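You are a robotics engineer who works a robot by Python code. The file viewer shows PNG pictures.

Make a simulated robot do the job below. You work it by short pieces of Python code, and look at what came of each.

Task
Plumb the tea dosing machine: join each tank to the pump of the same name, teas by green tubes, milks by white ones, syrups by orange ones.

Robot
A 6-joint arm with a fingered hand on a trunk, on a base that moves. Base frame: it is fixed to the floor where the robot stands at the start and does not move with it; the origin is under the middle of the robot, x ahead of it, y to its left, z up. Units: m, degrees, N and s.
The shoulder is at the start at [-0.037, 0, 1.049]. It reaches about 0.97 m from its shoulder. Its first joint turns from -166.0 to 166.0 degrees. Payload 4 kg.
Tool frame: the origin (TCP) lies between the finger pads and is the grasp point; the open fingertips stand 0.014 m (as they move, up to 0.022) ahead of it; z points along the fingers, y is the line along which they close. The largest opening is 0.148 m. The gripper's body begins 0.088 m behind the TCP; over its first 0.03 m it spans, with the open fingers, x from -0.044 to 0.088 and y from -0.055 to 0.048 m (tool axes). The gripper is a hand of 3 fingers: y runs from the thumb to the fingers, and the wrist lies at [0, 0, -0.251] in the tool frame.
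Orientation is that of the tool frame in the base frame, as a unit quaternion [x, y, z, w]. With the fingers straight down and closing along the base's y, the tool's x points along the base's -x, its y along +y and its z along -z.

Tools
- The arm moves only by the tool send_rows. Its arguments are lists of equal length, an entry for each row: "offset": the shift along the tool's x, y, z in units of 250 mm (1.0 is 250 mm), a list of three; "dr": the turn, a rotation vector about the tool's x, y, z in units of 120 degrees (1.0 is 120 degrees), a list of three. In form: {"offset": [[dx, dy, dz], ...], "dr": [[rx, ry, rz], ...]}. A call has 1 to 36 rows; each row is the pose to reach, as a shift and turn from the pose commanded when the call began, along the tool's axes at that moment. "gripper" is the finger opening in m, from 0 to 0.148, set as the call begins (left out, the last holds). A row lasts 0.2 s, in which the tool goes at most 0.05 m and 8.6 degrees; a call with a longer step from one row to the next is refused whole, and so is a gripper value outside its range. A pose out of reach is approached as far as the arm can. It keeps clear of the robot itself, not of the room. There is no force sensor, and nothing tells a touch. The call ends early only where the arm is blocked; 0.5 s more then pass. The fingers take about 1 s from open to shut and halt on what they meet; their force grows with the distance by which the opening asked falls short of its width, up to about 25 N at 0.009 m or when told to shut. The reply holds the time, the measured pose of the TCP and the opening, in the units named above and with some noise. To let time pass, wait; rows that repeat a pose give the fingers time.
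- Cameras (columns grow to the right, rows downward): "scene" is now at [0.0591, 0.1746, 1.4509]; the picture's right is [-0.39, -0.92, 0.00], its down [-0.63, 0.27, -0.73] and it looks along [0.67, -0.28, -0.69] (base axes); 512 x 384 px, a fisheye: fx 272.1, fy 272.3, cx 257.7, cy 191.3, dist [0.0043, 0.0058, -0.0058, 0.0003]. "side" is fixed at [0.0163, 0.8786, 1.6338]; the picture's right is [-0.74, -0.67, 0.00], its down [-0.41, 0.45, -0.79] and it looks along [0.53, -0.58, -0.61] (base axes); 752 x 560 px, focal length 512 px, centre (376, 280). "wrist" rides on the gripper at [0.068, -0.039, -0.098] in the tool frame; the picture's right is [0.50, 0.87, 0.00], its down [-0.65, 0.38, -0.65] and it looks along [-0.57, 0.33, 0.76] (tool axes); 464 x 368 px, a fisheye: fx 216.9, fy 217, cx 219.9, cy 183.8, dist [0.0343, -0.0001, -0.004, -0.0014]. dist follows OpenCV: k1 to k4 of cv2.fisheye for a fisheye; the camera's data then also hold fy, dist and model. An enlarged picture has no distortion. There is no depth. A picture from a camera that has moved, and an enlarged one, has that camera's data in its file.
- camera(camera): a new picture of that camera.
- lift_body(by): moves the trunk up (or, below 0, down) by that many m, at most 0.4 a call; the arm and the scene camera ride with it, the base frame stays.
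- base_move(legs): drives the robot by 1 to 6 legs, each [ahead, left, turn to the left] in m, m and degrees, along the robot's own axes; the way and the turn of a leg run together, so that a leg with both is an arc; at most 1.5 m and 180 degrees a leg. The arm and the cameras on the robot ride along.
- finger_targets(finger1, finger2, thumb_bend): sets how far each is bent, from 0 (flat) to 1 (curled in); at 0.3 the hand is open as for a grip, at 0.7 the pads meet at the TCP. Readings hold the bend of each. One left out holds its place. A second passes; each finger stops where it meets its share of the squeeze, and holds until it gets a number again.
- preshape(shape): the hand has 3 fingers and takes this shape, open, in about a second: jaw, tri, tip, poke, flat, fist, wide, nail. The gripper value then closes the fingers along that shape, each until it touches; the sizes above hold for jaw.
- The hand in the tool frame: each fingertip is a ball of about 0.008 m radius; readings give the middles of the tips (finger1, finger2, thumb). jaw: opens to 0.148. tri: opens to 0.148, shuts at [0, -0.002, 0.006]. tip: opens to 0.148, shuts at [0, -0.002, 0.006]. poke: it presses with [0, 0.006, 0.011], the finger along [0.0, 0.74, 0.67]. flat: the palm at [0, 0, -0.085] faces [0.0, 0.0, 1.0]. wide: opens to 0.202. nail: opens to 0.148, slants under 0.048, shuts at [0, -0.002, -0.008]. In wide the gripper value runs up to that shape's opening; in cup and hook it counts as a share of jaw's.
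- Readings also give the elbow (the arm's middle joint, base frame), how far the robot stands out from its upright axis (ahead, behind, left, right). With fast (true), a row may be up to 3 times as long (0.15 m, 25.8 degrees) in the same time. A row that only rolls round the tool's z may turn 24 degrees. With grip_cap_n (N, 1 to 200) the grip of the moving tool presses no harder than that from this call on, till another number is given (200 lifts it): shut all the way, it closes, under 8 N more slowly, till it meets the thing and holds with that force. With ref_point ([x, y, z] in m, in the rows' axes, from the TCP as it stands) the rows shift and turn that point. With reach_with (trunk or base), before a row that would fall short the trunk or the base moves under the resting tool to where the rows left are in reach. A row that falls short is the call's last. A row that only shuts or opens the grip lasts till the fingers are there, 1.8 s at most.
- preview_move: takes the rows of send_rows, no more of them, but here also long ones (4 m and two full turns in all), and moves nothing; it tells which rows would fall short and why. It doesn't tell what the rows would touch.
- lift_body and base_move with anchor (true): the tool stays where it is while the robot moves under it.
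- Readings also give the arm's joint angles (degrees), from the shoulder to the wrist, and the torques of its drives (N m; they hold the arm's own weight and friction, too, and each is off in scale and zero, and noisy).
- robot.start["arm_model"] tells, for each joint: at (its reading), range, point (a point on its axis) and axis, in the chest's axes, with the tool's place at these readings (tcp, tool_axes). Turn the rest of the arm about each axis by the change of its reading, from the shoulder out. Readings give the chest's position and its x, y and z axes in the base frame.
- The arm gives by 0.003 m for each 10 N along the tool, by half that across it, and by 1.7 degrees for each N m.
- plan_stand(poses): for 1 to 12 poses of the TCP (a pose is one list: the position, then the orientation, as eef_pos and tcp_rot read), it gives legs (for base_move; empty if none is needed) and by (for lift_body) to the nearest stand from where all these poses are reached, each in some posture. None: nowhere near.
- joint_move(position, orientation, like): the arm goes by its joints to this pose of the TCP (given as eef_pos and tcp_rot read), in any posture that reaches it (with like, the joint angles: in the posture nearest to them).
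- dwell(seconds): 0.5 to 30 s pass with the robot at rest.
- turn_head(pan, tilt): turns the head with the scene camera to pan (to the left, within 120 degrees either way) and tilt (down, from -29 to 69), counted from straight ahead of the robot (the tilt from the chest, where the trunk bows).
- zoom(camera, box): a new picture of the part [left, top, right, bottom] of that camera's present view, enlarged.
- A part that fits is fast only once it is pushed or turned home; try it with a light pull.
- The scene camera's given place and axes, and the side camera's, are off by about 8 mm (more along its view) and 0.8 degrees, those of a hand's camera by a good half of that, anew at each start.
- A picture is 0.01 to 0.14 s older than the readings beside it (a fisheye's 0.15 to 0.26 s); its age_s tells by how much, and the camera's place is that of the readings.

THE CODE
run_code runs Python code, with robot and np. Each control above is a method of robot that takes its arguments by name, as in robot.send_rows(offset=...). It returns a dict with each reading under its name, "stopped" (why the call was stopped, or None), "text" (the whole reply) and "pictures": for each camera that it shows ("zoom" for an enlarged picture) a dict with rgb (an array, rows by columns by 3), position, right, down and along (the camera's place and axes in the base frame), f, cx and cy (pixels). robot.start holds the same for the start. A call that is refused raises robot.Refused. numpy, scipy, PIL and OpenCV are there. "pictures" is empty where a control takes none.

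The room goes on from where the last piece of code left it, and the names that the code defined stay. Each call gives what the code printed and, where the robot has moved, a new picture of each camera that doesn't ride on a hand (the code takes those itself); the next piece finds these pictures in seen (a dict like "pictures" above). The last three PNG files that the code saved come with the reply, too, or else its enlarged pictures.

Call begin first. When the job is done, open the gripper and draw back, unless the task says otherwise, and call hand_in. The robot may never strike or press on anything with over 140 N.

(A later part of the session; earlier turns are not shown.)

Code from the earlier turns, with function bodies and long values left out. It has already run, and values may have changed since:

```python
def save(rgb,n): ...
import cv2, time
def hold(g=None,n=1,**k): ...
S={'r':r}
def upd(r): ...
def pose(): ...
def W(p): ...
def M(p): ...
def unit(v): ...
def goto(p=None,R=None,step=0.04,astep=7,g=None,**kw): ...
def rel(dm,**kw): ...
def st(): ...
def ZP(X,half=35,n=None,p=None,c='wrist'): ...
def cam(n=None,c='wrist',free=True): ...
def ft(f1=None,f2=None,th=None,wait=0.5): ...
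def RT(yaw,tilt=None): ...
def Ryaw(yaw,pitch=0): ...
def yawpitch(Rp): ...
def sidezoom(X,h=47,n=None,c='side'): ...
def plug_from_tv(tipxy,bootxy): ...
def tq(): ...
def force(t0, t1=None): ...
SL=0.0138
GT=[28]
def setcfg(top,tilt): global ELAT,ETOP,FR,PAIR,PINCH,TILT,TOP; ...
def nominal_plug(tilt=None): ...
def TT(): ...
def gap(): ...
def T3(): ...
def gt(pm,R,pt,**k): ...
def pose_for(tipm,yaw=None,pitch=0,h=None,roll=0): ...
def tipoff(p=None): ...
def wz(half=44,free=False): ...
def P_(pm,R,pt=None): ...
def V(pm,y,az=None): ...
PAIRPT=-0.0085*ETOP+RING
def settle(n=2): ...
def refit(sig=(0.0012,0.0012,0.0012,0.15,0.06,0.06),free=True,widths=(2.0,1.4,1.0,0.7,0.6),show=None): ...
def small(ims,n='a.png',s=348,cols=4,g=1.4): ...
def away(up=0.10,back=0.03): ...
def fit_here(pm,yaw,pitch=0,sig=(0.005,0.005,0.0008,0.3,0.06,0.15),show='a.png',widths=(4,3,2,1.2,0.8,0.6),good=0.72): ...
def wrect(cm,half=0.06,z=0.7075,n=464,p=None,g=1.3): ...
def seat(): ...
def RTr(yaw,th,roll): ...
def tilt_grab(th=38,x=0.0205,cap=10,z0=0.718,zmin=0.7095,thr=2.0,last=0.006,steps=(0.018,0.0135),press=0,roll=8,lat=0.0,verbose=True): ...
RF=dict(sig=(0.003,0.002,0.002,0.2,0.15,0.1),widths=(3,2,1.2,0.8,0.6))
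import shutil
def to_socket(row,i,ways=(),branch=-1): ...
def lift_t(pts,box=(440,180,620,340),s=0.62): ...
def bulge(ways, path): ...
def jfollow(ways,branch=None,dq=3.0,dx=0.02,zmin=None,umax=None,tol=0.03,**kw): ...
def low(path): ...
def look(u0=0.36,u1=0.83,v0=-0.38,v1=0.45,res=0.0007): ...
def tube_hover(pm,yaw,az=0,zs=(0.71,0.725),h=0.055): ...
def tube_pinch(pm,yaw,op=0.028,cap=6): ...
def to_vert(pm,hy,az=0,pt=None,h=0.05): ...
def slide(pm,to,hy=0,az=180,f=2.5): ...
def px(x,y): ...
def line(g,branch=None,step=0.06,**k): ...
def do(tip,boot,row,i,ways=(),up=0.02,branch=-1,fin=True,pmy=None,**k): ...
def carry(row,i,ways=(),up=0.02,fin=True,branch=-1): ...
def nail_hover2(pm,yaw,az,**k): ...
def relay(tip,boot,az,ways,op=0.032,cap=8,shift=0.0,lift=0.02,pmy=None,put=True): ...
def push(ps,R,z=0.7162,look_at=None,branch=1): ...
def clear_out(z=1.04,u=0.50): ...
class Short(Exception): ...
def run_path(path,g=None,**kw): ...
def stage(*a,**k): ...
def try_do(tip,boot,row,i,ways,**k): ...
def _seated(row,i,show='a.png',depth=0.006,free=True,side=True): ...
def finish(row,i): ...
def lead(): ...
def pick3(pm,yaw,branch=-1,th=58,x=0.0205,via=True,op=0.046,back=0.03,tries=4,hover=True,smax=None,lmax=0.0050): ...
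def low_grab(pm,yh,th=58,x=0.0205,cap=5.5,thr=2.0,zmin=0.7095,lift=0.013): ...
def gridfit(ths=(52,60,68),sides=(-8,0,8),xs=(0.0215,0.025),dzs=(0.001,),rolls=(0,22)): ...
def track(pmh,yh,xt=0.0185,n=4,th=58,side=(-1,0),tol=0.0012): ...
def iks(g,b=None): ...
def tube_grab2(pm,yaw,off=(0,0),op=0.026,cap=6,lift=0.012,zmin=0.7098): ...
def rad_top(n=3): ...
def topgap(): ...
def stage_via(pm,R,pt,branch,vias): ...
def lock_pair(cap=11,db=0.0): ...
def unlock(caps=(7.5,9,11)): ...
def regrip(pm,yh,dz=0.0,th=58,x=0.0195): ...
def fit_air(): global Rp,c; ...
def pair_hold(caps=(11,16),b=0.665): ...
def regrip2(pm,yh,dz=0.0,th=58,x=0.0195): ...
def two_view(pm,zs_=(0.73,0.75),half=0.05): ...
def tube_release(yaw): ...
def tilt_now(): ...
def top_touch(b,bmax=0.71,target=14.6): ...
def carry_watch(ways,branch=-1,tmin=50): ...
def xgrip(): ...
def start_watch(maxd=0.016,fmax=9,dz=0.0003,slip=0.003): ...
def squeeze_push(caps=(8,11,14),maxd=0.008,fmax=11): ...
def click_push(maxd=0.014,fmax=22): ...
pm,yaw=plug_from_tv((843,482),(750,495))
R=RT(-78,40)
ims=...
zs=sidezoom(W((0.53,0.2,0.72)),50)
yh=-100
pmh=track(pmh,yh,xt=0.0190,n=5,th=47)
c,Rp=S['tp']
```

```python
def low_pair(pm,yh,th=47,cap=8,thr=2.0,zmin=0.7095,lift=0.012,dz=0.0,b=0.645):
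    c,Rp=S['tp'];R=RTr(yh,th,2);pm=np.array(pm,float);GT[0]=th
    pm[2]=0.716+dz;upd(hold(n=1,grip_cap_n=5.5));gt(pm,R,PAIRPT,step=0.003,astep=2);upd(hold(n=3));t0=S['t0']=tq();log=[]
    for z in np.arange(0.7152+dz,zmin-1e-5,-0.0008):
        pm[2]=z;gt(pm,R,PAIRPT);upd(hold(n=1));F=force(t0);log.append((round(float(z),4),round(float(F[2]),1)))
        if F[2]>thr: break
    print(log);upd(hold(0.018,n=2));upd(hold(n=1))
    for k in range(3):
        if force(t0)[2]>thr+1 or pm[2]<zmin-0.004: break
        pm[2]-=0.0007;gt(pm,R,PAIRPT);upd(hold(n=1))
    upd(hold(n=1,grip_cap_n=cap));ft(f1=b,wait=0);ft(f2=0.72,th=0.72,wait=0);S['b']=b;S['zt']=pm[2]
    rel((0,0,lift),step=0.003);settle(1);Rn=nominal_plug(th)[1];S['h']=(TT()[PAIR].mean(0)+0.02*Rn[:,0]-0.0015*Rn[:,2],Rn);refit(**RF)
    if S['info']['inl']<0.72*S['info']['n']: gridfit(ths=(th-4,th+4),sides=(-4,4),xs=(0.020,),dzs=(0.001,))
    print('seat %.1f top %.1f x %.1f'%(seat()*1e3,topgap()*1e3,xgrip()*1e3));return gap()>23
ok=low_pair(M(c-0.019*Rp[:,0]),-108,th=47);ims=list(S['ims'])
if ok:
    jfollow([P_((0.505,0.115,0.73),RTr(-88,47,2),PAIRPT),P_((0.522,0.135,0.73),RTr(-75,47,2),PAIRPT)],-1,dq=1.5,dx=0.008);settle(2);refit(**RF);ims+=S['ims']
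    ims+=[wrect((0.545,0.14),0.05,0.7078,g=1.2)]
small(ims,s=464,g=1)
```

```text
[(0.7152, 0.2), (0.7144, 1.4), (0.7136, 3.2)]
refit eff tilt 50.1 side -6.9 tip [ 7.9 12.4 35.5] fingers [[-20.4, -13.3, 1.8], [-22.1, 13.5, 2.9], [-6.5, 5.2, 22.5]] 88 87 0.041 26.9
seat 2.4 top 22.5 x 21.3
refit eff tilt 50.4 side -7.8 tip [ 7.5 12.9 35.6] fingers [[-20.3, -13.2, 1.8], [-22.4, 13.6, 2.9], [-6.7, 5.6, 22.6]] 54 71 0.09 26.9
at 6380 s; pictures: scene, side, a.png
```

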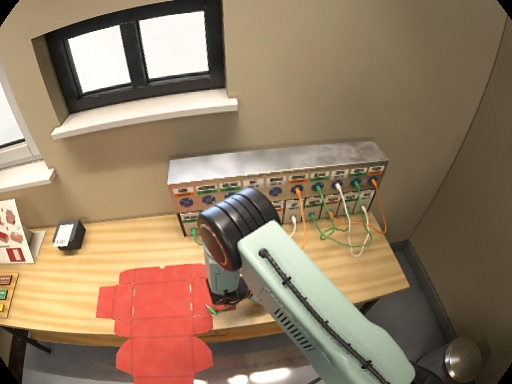

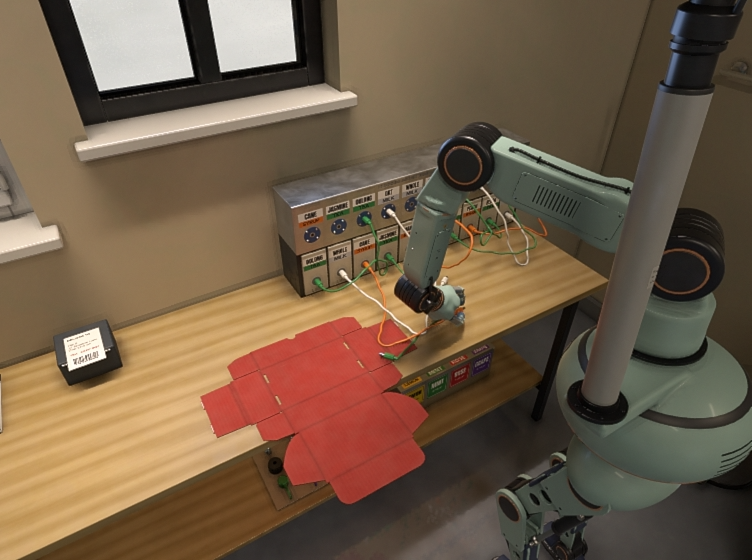

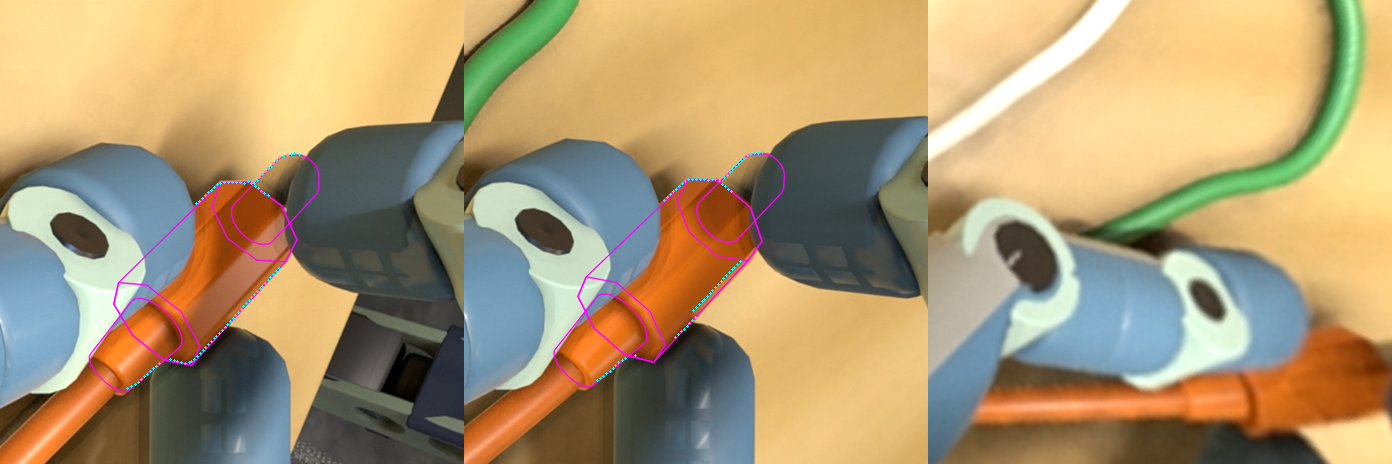

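```python
def ridge_press(uv,yaw,zend=0.7130,fmax=7):
    ct,Rt=S['h'];a=Rt[:,0];x=xgrip();ims=[]
    def pz(z): 
        p,R=pose_for(np.array([*uv,z])+M(Ryaw(yaw)[:,0])*(x+SL),yaw,0);return p,R
    goto(*pz(0.727),step=0.006,astep=2.5);goto(*pz(0.7195),step=0.003);upd(hold(n=2));t0=tq();log=[];s0=seat()
    for z in np.arange(0.7185,zend-s0-1e-5,-0.0009):
        goto(*pz(z));upd(hold(n=1));F=force(t0);log.append((round(float(z+s0),4),round(float(F[2]),1)))
        if F[2]>fmax: break
    print(log);ims.append(wz()['rgb']);rel((0,0,0.014),step=0.003);settle(1)
    S['h']=(ct+0.003*np.cross(a,unit(np.cross(np.cross(a,ELAT),a))),Rt);refit(**RF)
    if S['info']['inl']<0.72*S['info']['n']: t=tilt_now();gridfit(ths=(t-4,t+4),sides=(-6,2),xs=(0.021,),dzs=(-0.003,0.001))
    print('seat %.1f top %.1f x %.1f'%(seat()*1e3,topgap()*1e3,xgrip()*1e3));return ims+S['ims']
small(ridge_press((0.5482,0.1455),-68),s=464,g=1.1)
```

```text
[(0.7208, 0.5), (0.7199, 1.0), (0.719, 0.5), (0.7181, 0.4), (0.7172, 0.3), (0.7163, 0.1), (0.7154, 1.6), (0.7145, 2.4), (0.7136, 3.0)]
refit eff tilt 54.0 side -7.4 tip [ 6.4 12.  36.8] fingers [[-20.8, -14.0, 1.5], [-21.8, 13.5, 2.4], [-8.2, 5.2, 23.1]] 71 83 0.144 27.5
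seat 1.9 top 23.1 x 21.3
at 6392 s; pictures: scene, side, a.png
```

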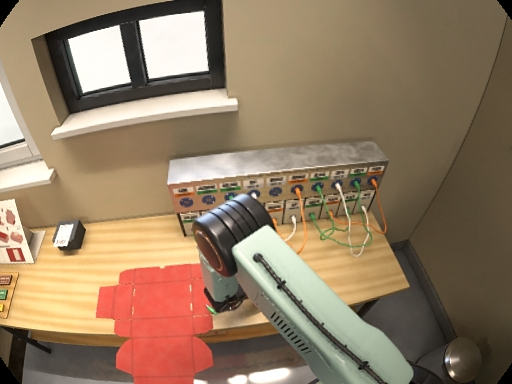

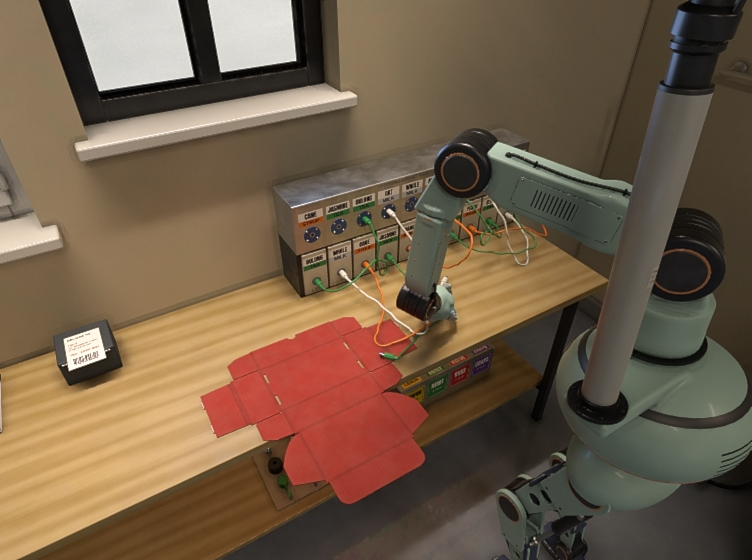

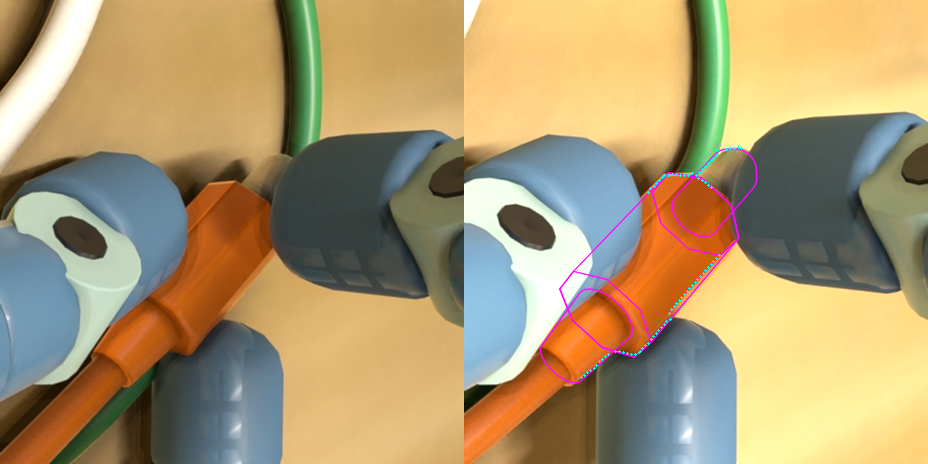

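```python
rel((-0.022,-0.008,0.004),step=0.005);settle(2);small([wrect((0.55,0.14),0.04,0.7068,g=1.2),ZP(pose()[0],70)['rgb']],s=464,g=1)
```

```text
at 6394 s; pictures: scene, side, a.png
```

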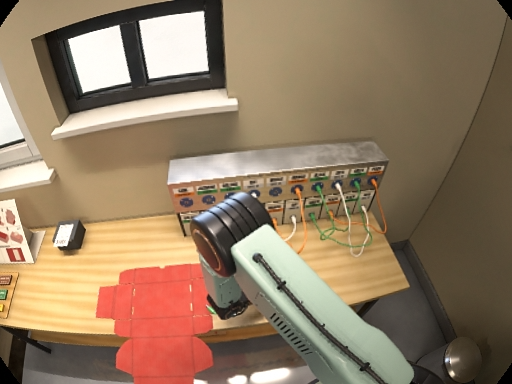

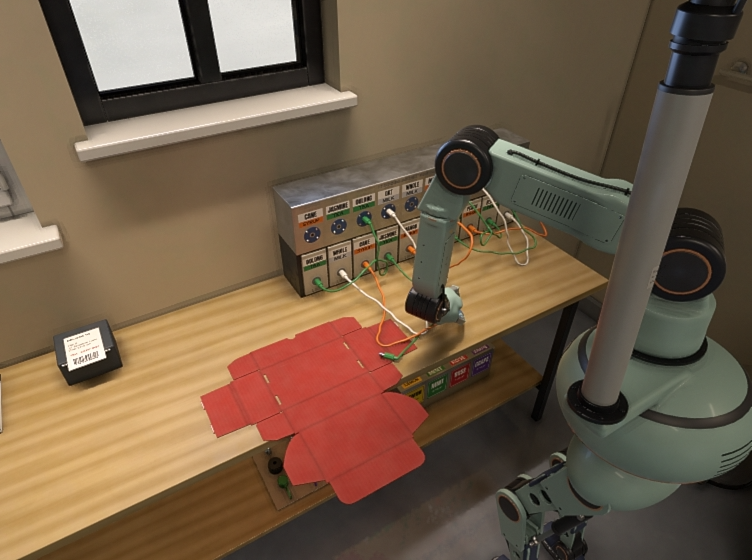

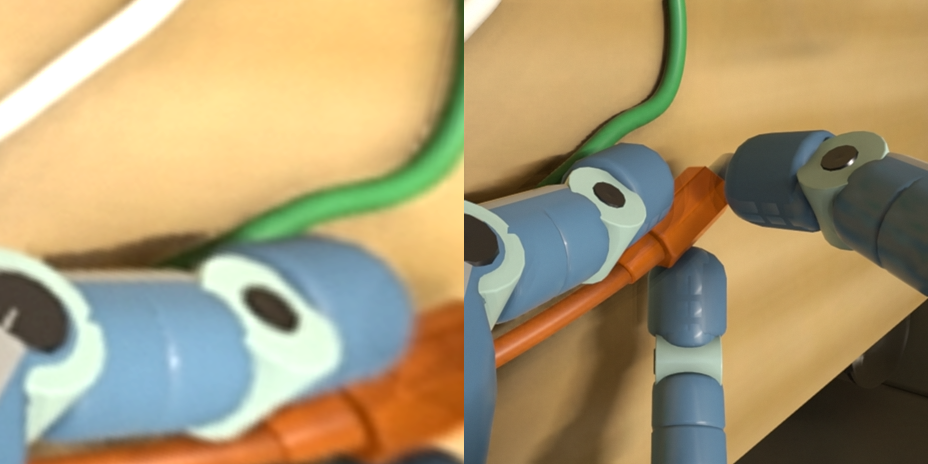

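```python
def ridge_loose(uv,yaw,th=50,zr=0.7178):
    global c,Rp
    x=xgrip()
    def pz(z): return pose_for(np.array([*uv,z])+M(Ryaw(yaw)[:,0])*(x+SL),yaw,0)
    goto(*pz(0.727),step=0.006,astep=2.5);goto(*pz(zr),step=0.003);settle(1);pp,RR=pose();c=pp+RR@S['h'][0];Rp=RR@S['h'][1]
    upd(hold(0.0215,n=3,grip_cap_n=5.5));settle(1);ims=list(fit_air());t0=tq()
    pm=M(c-0.0195*Rp[:,0]);R=RTr(yawpitch(Rp)[0],th,2);GT[0]=th;pm[2]=0.7165;gt(pm,R,PAIRPT,step=0.002,astep=2);log=[]
    for z in np.arange(0.7155,0.7115,-0.001):
        pm[2]=z;gt(pm,R,PAIRPT);upd(hold(n=1));F=force(t0);log.append((round(float(z),4),round(float(F[2]),1)))
        if F[2]>1.5: break
    print(log);settle(1);ims+=fit_air();S['pmh']=pm;return ims
small(ridge_loose((0.5468,0.1435),-66),s=464,g=1.1)
```

```text
plug [0.5508 0.1332 0.7176] [-78.4   2.4] {'x': [2.9, -0.0, 1.1, 16.6, -4.1, -11.7], 'inl': 57, 'n': 67, 'mad': 0.053}
eff tilt 51.5 side -19.7 tip [ 5.4 18.9 37.2] fingers [[-21.5, -16.1, 1.3], [-33.1, 15.1, 1.7], [-11.8, 6.3, 22.3]] seat 1.5 33.3
[(0.7155, -0.6), (0.7145, 1.2), (0.7135, 2.7)]
plug [0.5517 0.1328 0.7174] [-80.6  -4.5] {'x': [0.6, 0.8, -0.2, 7.0, 6.8, -2.6], 'inl': 86, 'n': 118, 'mad': 0.09}
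eff tilt 54.4 side -2.5 tip [12.8  7.5 30.9] fingers [[-20.4, -16.8, -4.3], [-20.5, 14.7, -5.1], [-4.6, 0.2, 16.9]] seat -4.7 31.5
at 6404 s; pictures: scene, side, a.png
```

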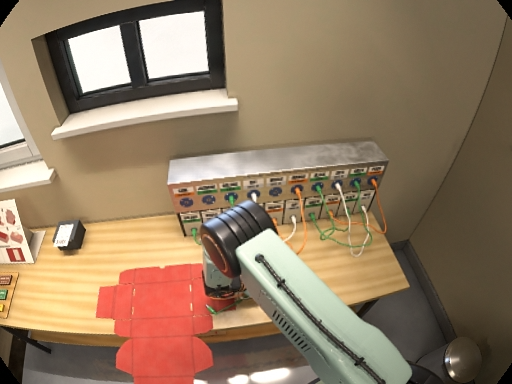

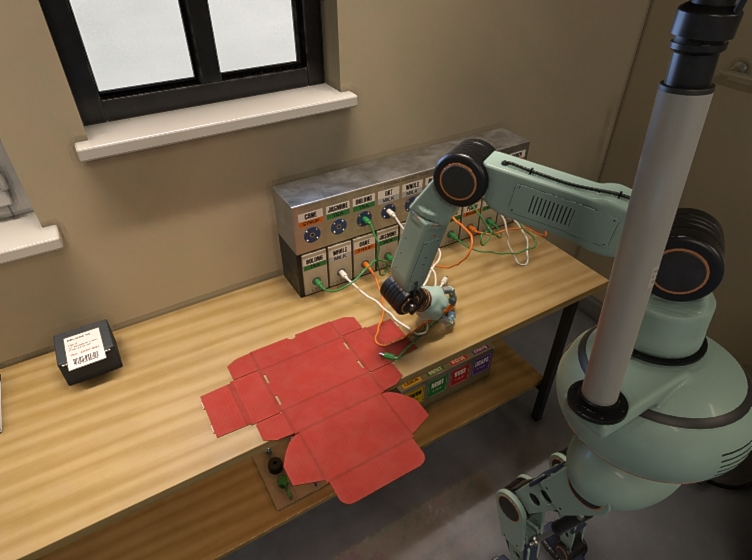

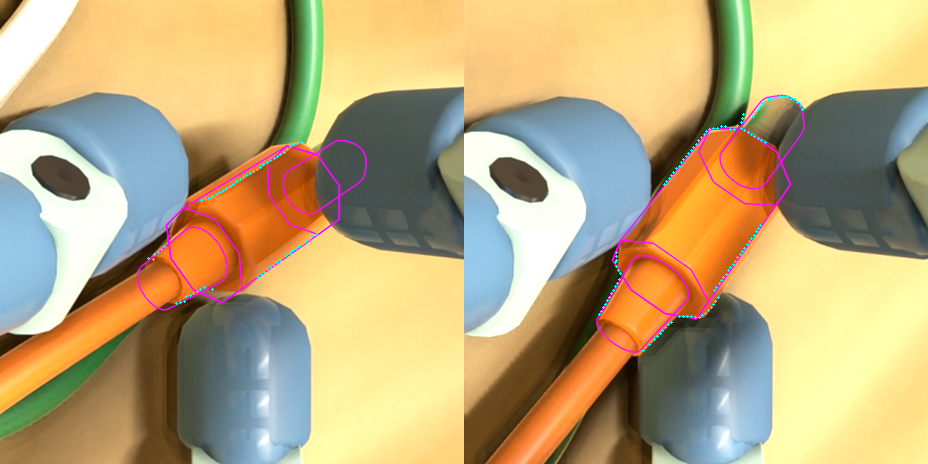

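```python
def cage(b=0.655,lift=0.014,tilt=61,cap=11):
    upd(hold(0.018,n=3));upd(hold(n=1,grip_cap_n=cap));ft(f1=b,wait=0);ft(f2=0.72,th=0.72,wait=0.5);rel((0,0,lift),step=0.003);settle(1);refit(**RF)
    if S['info']['inl']<0.72*S['info']['n']: t=tilt_now();gridfit(ths=(t-4,t+4),sides=(-4,3),xs=(0.020,),dzs=(-0.003,))
    ims=list(S['ims']);print('seat %.1f top %.1f x %.1f'%(seat()*1e3,topgap()*1e3,xgrip()*1e3))
    while b<0.70 and gap()>22 and (topgap()>0.0148 or (tilt_now()<tilt and seat()<-0.002)):
        b+=0.007;ft(f1=b,wait=0);refit(sig=(0.0012,0.0012,0.0012,0.15,0.1,0.06));print('  b %.3f seat %.1f top %.1f'%(b,seat()*1e3,topgap()*1e3))
    S['b']=b;return ims+S['ims']
small(cage(),s=464,g=1.1)
```

```text
refit eff tilt 54.9 side -0.5 tip [14.5  9.2 32.5] fingers [[-20.8, -13.7, -3.7], [-21.8, 12.8, -5.2], [-8.9, 0.5, 16.9]] 102 118 0.058 26.6
seat -4.5 top 16.9 x 21.3
refit eff tilt 57.8 side -0.8 tip [13.1  8.6 33.9] fingers [[-20.9, -13.7, -3.4], [-21.9, 12.8, -5.0], [-9.2, 0.3, 14.3]] 91 106 0.052 26.6
  b 0.662 seat -4.2 top 14.3
refit eff tilt 55.2 side -0.6 tip [14.3  9.2 32.9] fingers [[-21.0, -13.7, -3.4], [-22.0, 12.8, -5.0], [-9.1, -0.2, 14.2]] 99 114 0.049 26.6
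  b 0.669 seat -4.2 top 14.2
refit eff tilt 60.9 side -1.7 tip [11.1  7.7 35.1] fingers [[-21.0, -12.6, -3.3], [-21.7, 12.5, -4.4], [-12.2, 0.7, 14.0]] 85 99 0.054 25.1
  b 0.676 seat -3.8 top 14.0
refit eff tilt 63.1 side -3.4 tip [ 9.2  7.9 35.9] fingers [[-19.5, -13.3, -4.1], [-22.0, 12.6, -4.0], [-12.5, -0.4, 13.3]] 80 97 0.055 26.0
  b 0.683 seat -4.0 top 13.3
at 6412 s; pictures: scene, side, a.png
```

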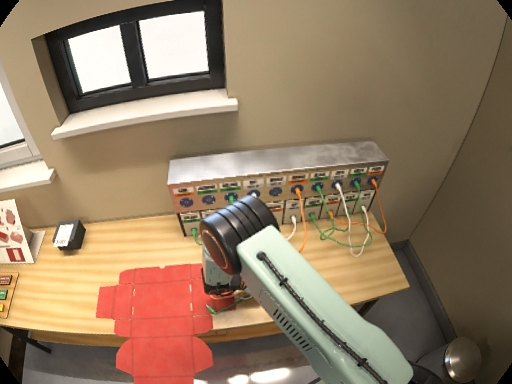

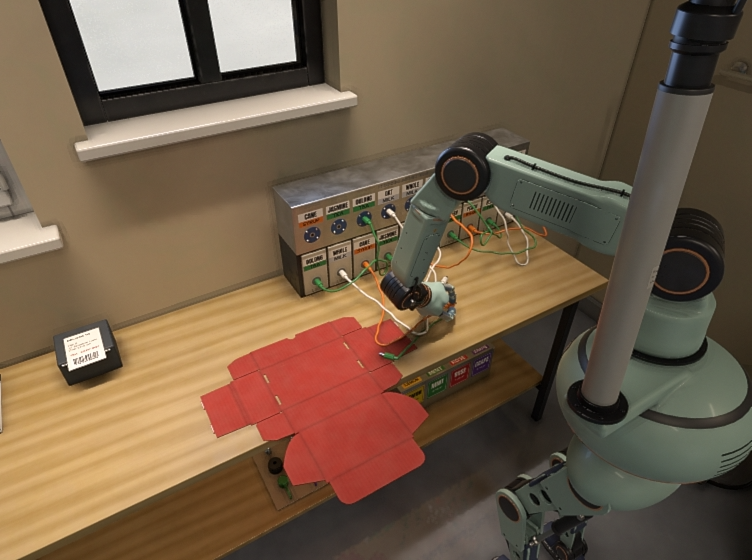

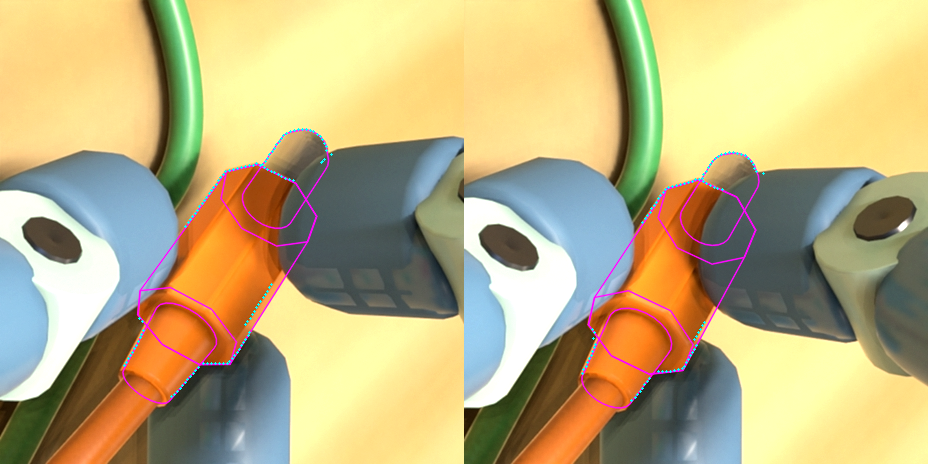

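```python
ok=carry_watch([(0.515,0.135,0.745,-85,-8),(0.50,0.16,0.80,-65,-3)]);print(ok);zs=sidezoom(W((0.54,0.24,0.74)),50);save(zs['rgb'],'a.png')
```

```text
refit eff tilt 63.7 side -4.2 tip [ 8.2  8.  36. ] fingers [[-19.1, -13.2, -3.7], [-21.9, 12.6, -3.6], [-12.4, -0.2, 13.8]] 81 94 0.056 26.0
   seat -3.6 top 13.8
refit eff tilt 63.3 side -5.6 tip [ 8.   8.6 35.7] fingers [[-18.6, -13.4, -3.7], [-22.1, 12.4, -3.6], [-12.0, -0.3, 13.2]] 77 90 0.06 26.0
   seat -3.6 top 13.2
True
at 6416 s; pictures: scene, side, a.png
```

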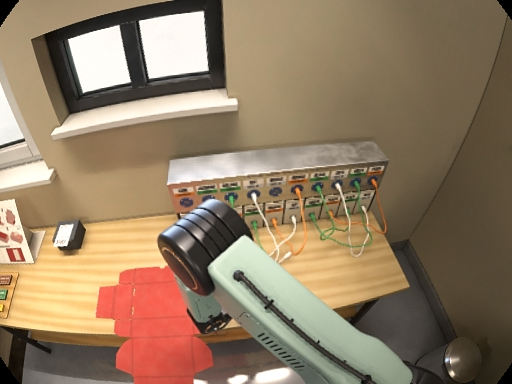

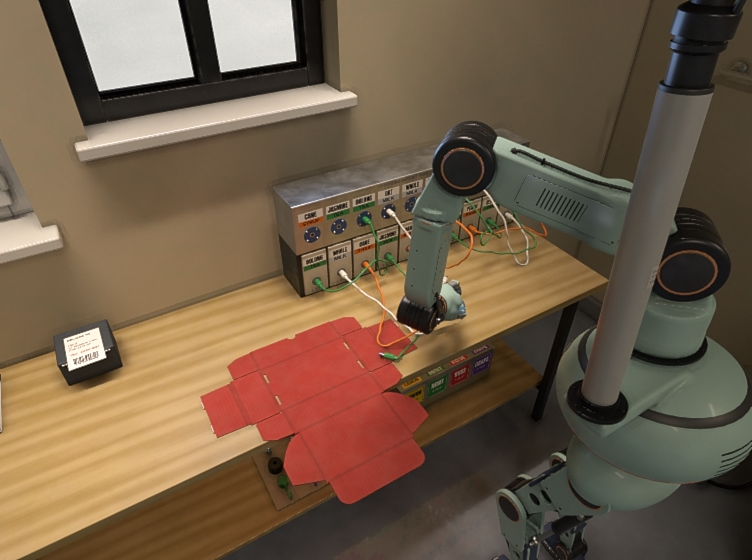

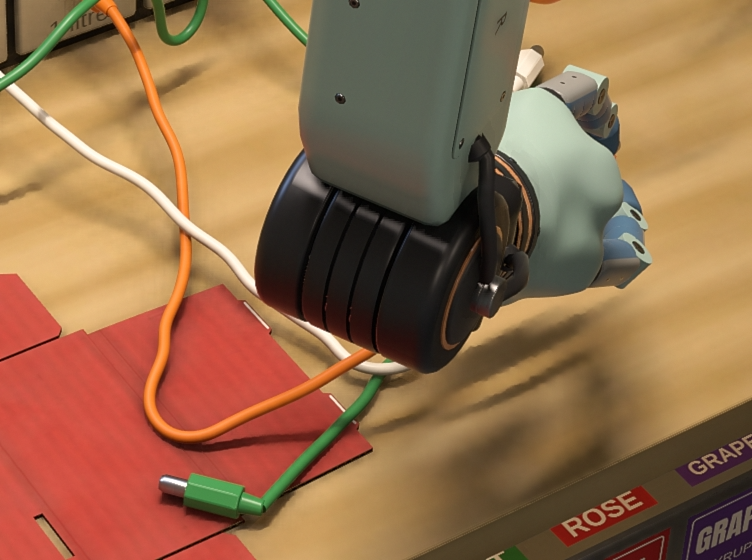

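```python
ok=carry_watch([(0.52,0.23,0.85,-38),(0.56,0.32,0.895,-12),(0.64,0.39,0.915,0),(0.715,0.403,0.907,0)]);cims=S['cims'];print(ok)
if ok:
    to_socket('P',0,[],-1);ims=list(S['ims'])
    if S['info']['inl']>42 and np.abs(tipoff()[1:]).max()<0.003 and gap()>22:
        im2=start_watch(maxd=0.012,slip=0.0015);small(ims[-1:]+im2[:1]+im2[-2:],g=1.2)
    else: small(ims)
else: small(cims)
```

```text
refit eff tilt 62.6 side -5.3 tip [ 7.7  8.6 36.4] fingers [[-19.2, -13.1, -2.7], [-22.6, 12.7, -2.6], [-12.8, -0.6, 14.2]] 84 92 0.109 26.0
   seat -2.7 top 14.2
refit eff tilt 59.3 side -4.2 tip [ 8.5  8.2 35.8] fingers [[-19.3, -13.2, -1.6], [-22.1, 12.7, -1.4], [-12.5, -0.3, 14.3]] 74 96 0.106 26.0
   seat -1.5 top 14.3
refit eff tilt 37.2 side -1.8 tip [15.   9.1 31.4] fingers [[-19.9, -11.1, 6.9], [-20.8, 9.9, 6.3], [-5.9, 0.4, 16.2]] 42 71 0.197 21.0
   seat 6.6 top 16.2
slipping at (0.64, 0.39, 0.915, 0)
False
at 6425 s; pictures: scene, side, a.png
```

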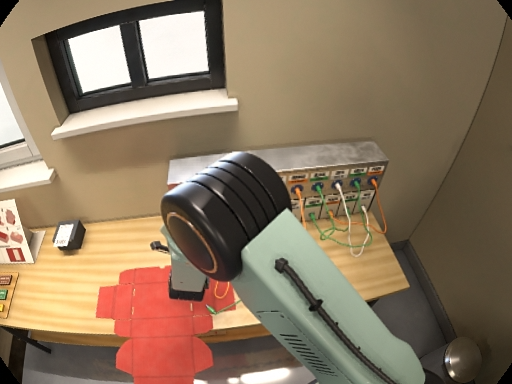

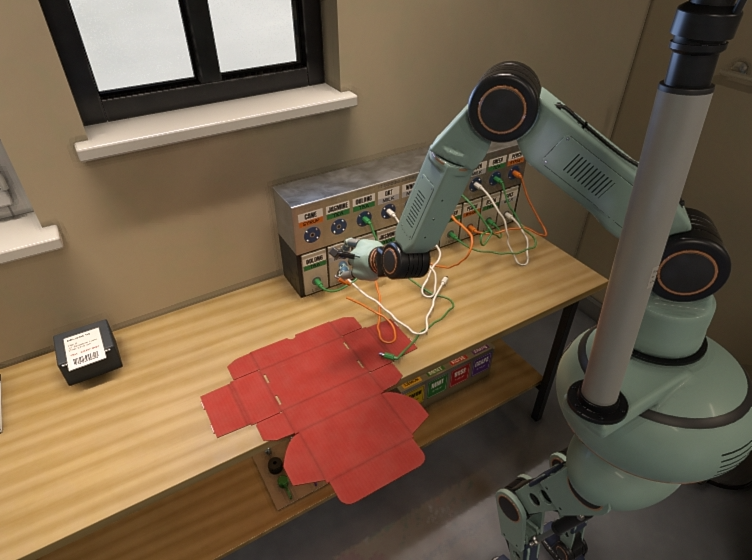

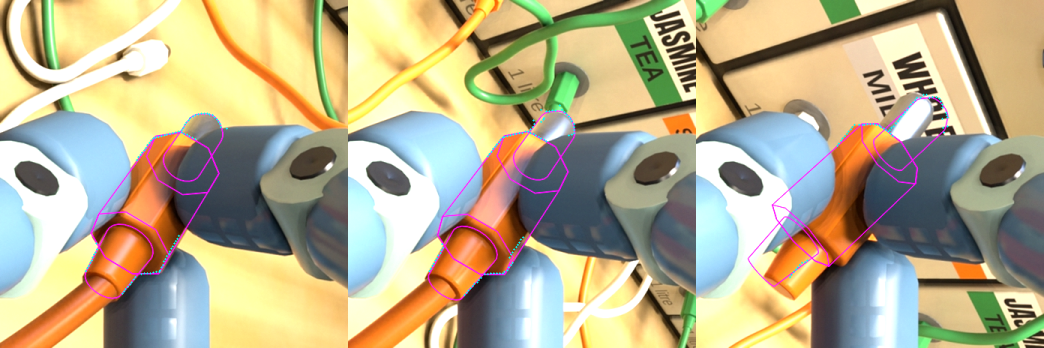

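```python
upd(hold(n=1));print(gap(),T3())
if gap()>19.5:
    p,R=S['cmd'];jfollow([(W((0.62,0.43,0.83)),R),(W((0.61,0.48,0.77)),R)],-1,dq=2.5,dx=0.02);print(gap())
zs=sidezoom(W((0.62,0.36,0.76)),60);save(np.hstack([zs['rgb'],cv2.resize(cam()['rgb'],(706,560))]),'a.png')
```

```text
17.6 [[-5.6, -8.4, 5.0], [-4.7, 9.1, 5.2], [11.0, -0.1, 5.9]]
at 6426 s; pictures: scene, side, a.png
```

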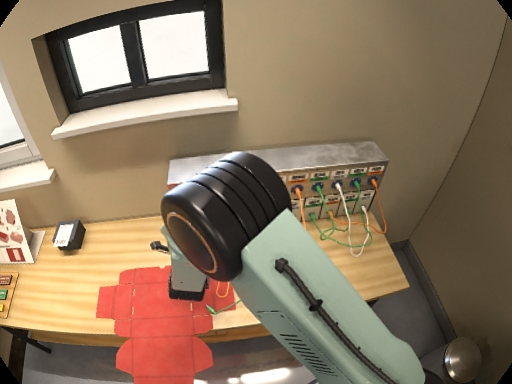

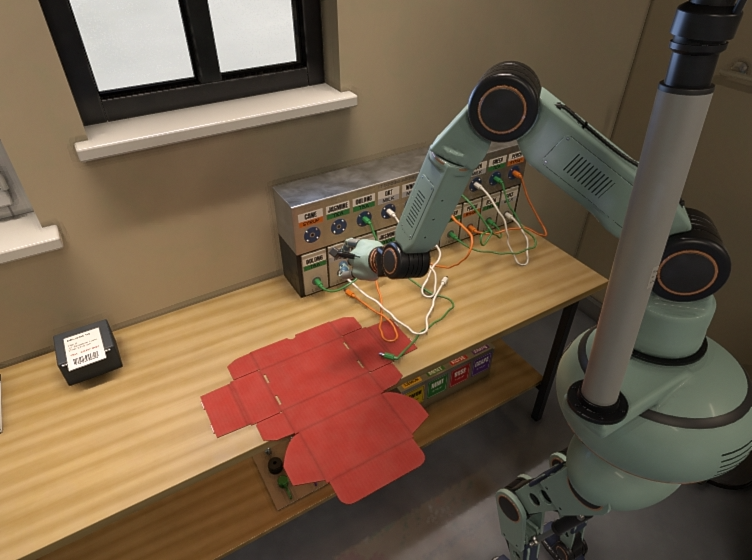

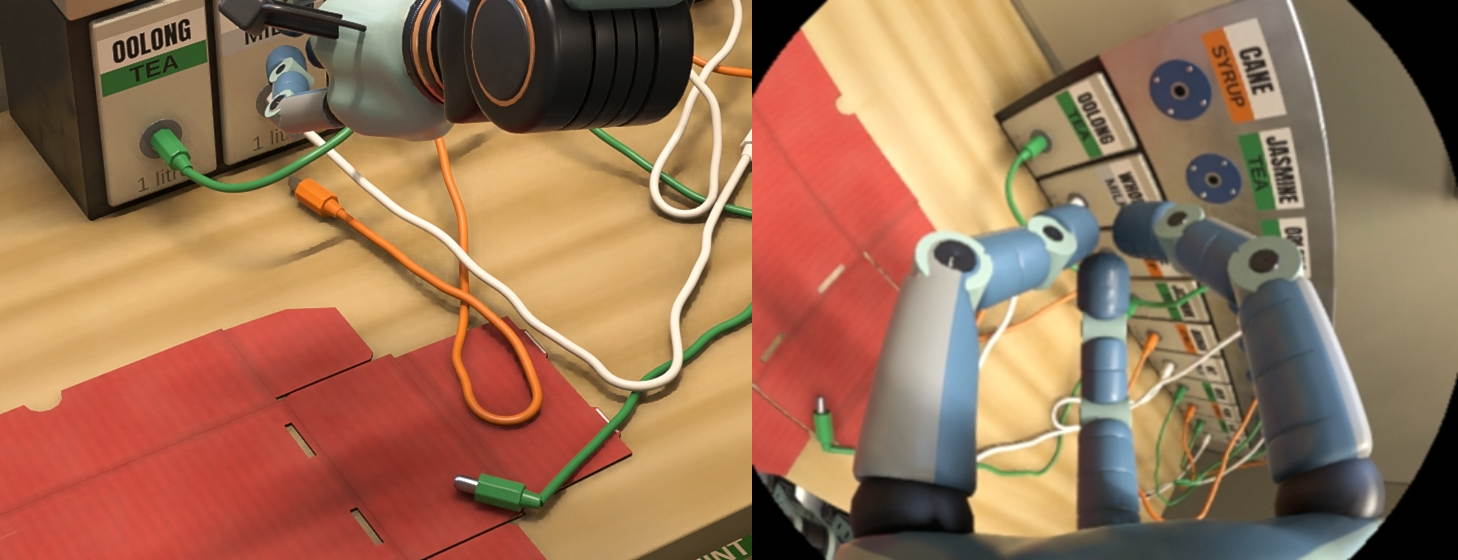

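```python
upd(hold(0.04,n=2));away(0.10,0.07);look(0.42,0.82,0.0,0.5,res=0.0005)
```

```text
at 6437 s; pictures: scene, side, a.png
```

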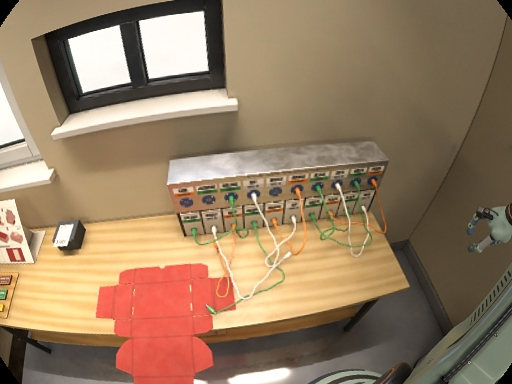

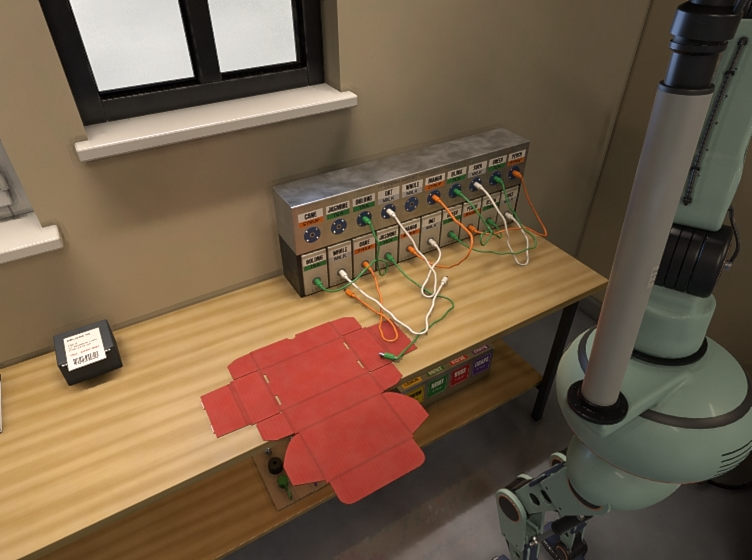

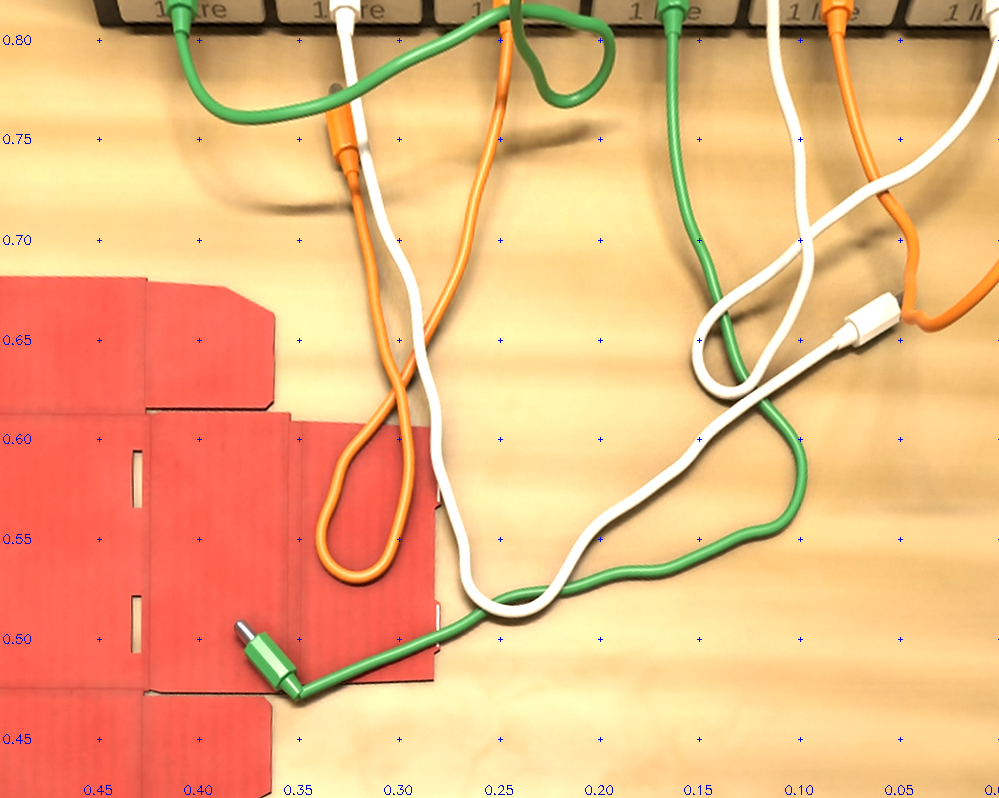

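```python
tube_hover((0.662,0.31,0.715),8,az=180,zs=(0.708,0.725),h=0.06);st()
```

```text
t 6451.7 M [0.6618 0.3131 0.7667] q [-22.2, 66.5, 0.0, 66.2, -2.9, 42.9, -73.7] w 0.0396 err [ 0.24 -0.52 -0.06] [-0.07 -0.01  0.06]
at 6452 s; pictures: scene, side, a.png
```

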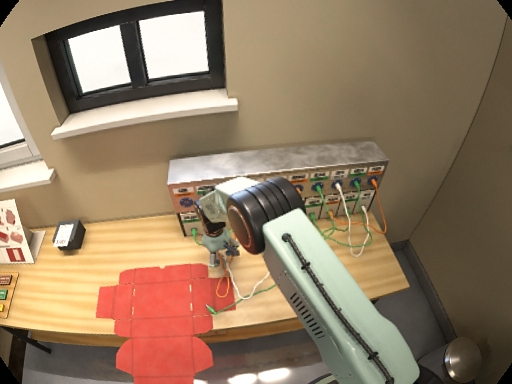

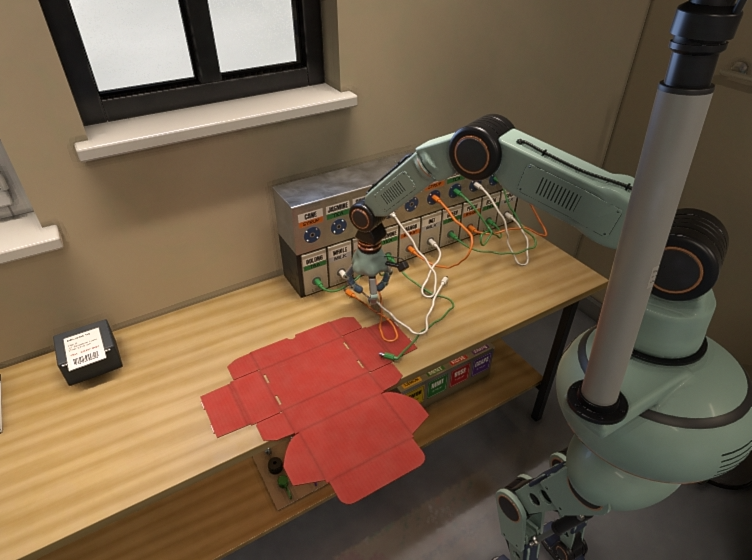

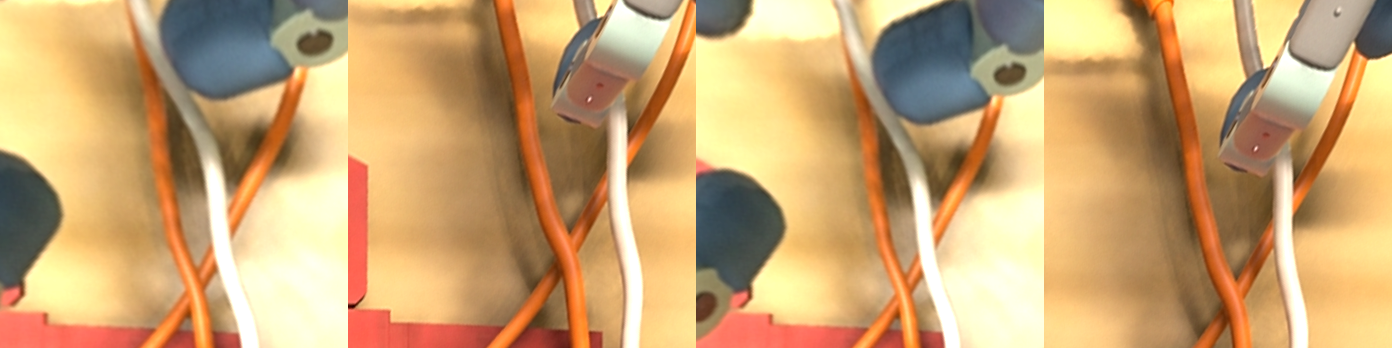

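```python
pm=np.array([0.664,0.3115,0.7185]);yw=8
upd(hold(0.025,n=2,grip_cap_n=6));goto(*V(pm+[0,0.012,0.03],yw),step=0.01,astep=5);goto(*V(pm+[0,0.012,0.012],yw),step=0.005);goto(*V(pm+[0,0,0.010],yw),step=0.004);goto(*V(pm,yw),step=0.004);upd(hold(n=1));ims=[ZP(pose()[0],60)['rgb']]
upd(hold(0.0,n=1));upd(hold(n=2));print(S['r']['width'],T3())
rel((-0.02,0.008,0.012),step=0.006);upd(hold(n=2));zs=sidezoom(W((0.68,0.32,0.73)),45)
small(ims+[ZP(pose()[0],70)['rgb'],zs['rgb'][48:512,144:608]],s=464,g=1.2)
```

```text
0.0 [[-4.3, -8.7, -6.6], [-5.1, 8.5, -5.6], [10.3, 0.4, -6.0]]
at 6462 s; pictures: scene, side, a.png
```

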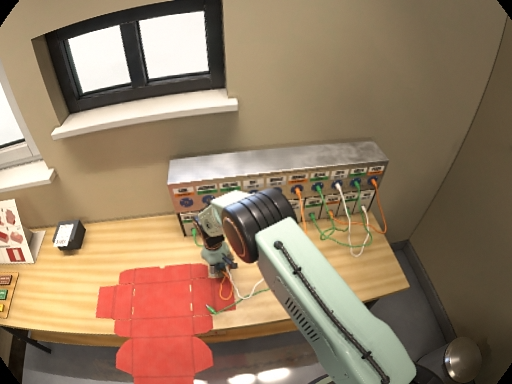

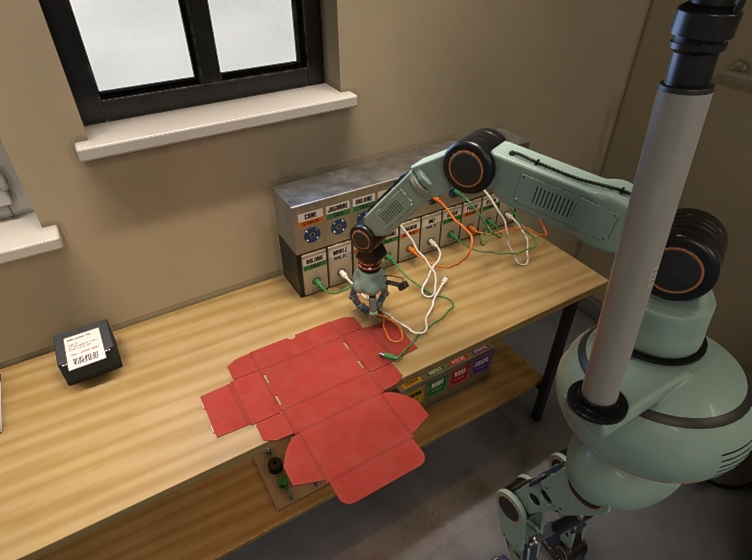

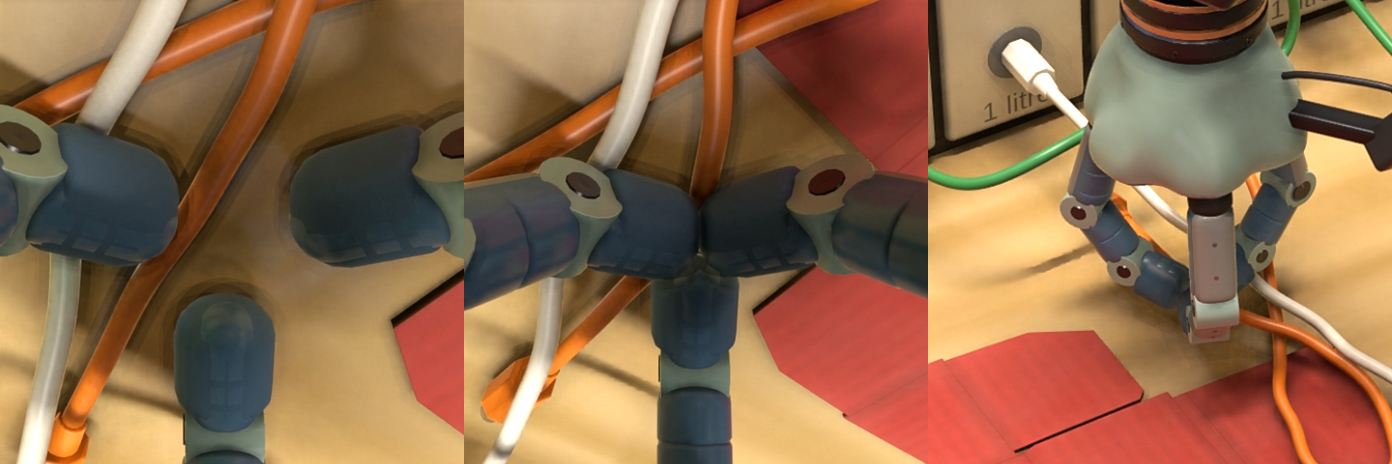

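```python
lift_t([(0.605,0.335,0.74,20),(0.58,0.39,0.78,50),(0.555,0.46,0.78,75),(0.555,0.46,0.745,75),(0.553,0.448,0.723,75)],box=(260,255,460,405));shutil.copy('a.png','b.png')
goto(*V((0.553,0.448,0.719),75),step=0.003);tube_release(75);upd(hold(0.046,n=2));look(0.42,0.82,0.0,0.62,res=0.00055)
```

```text
0.0 0.0 0.0 0.0 0.0
at 6493 s; pictures: scene, side, b.png, a.png
```

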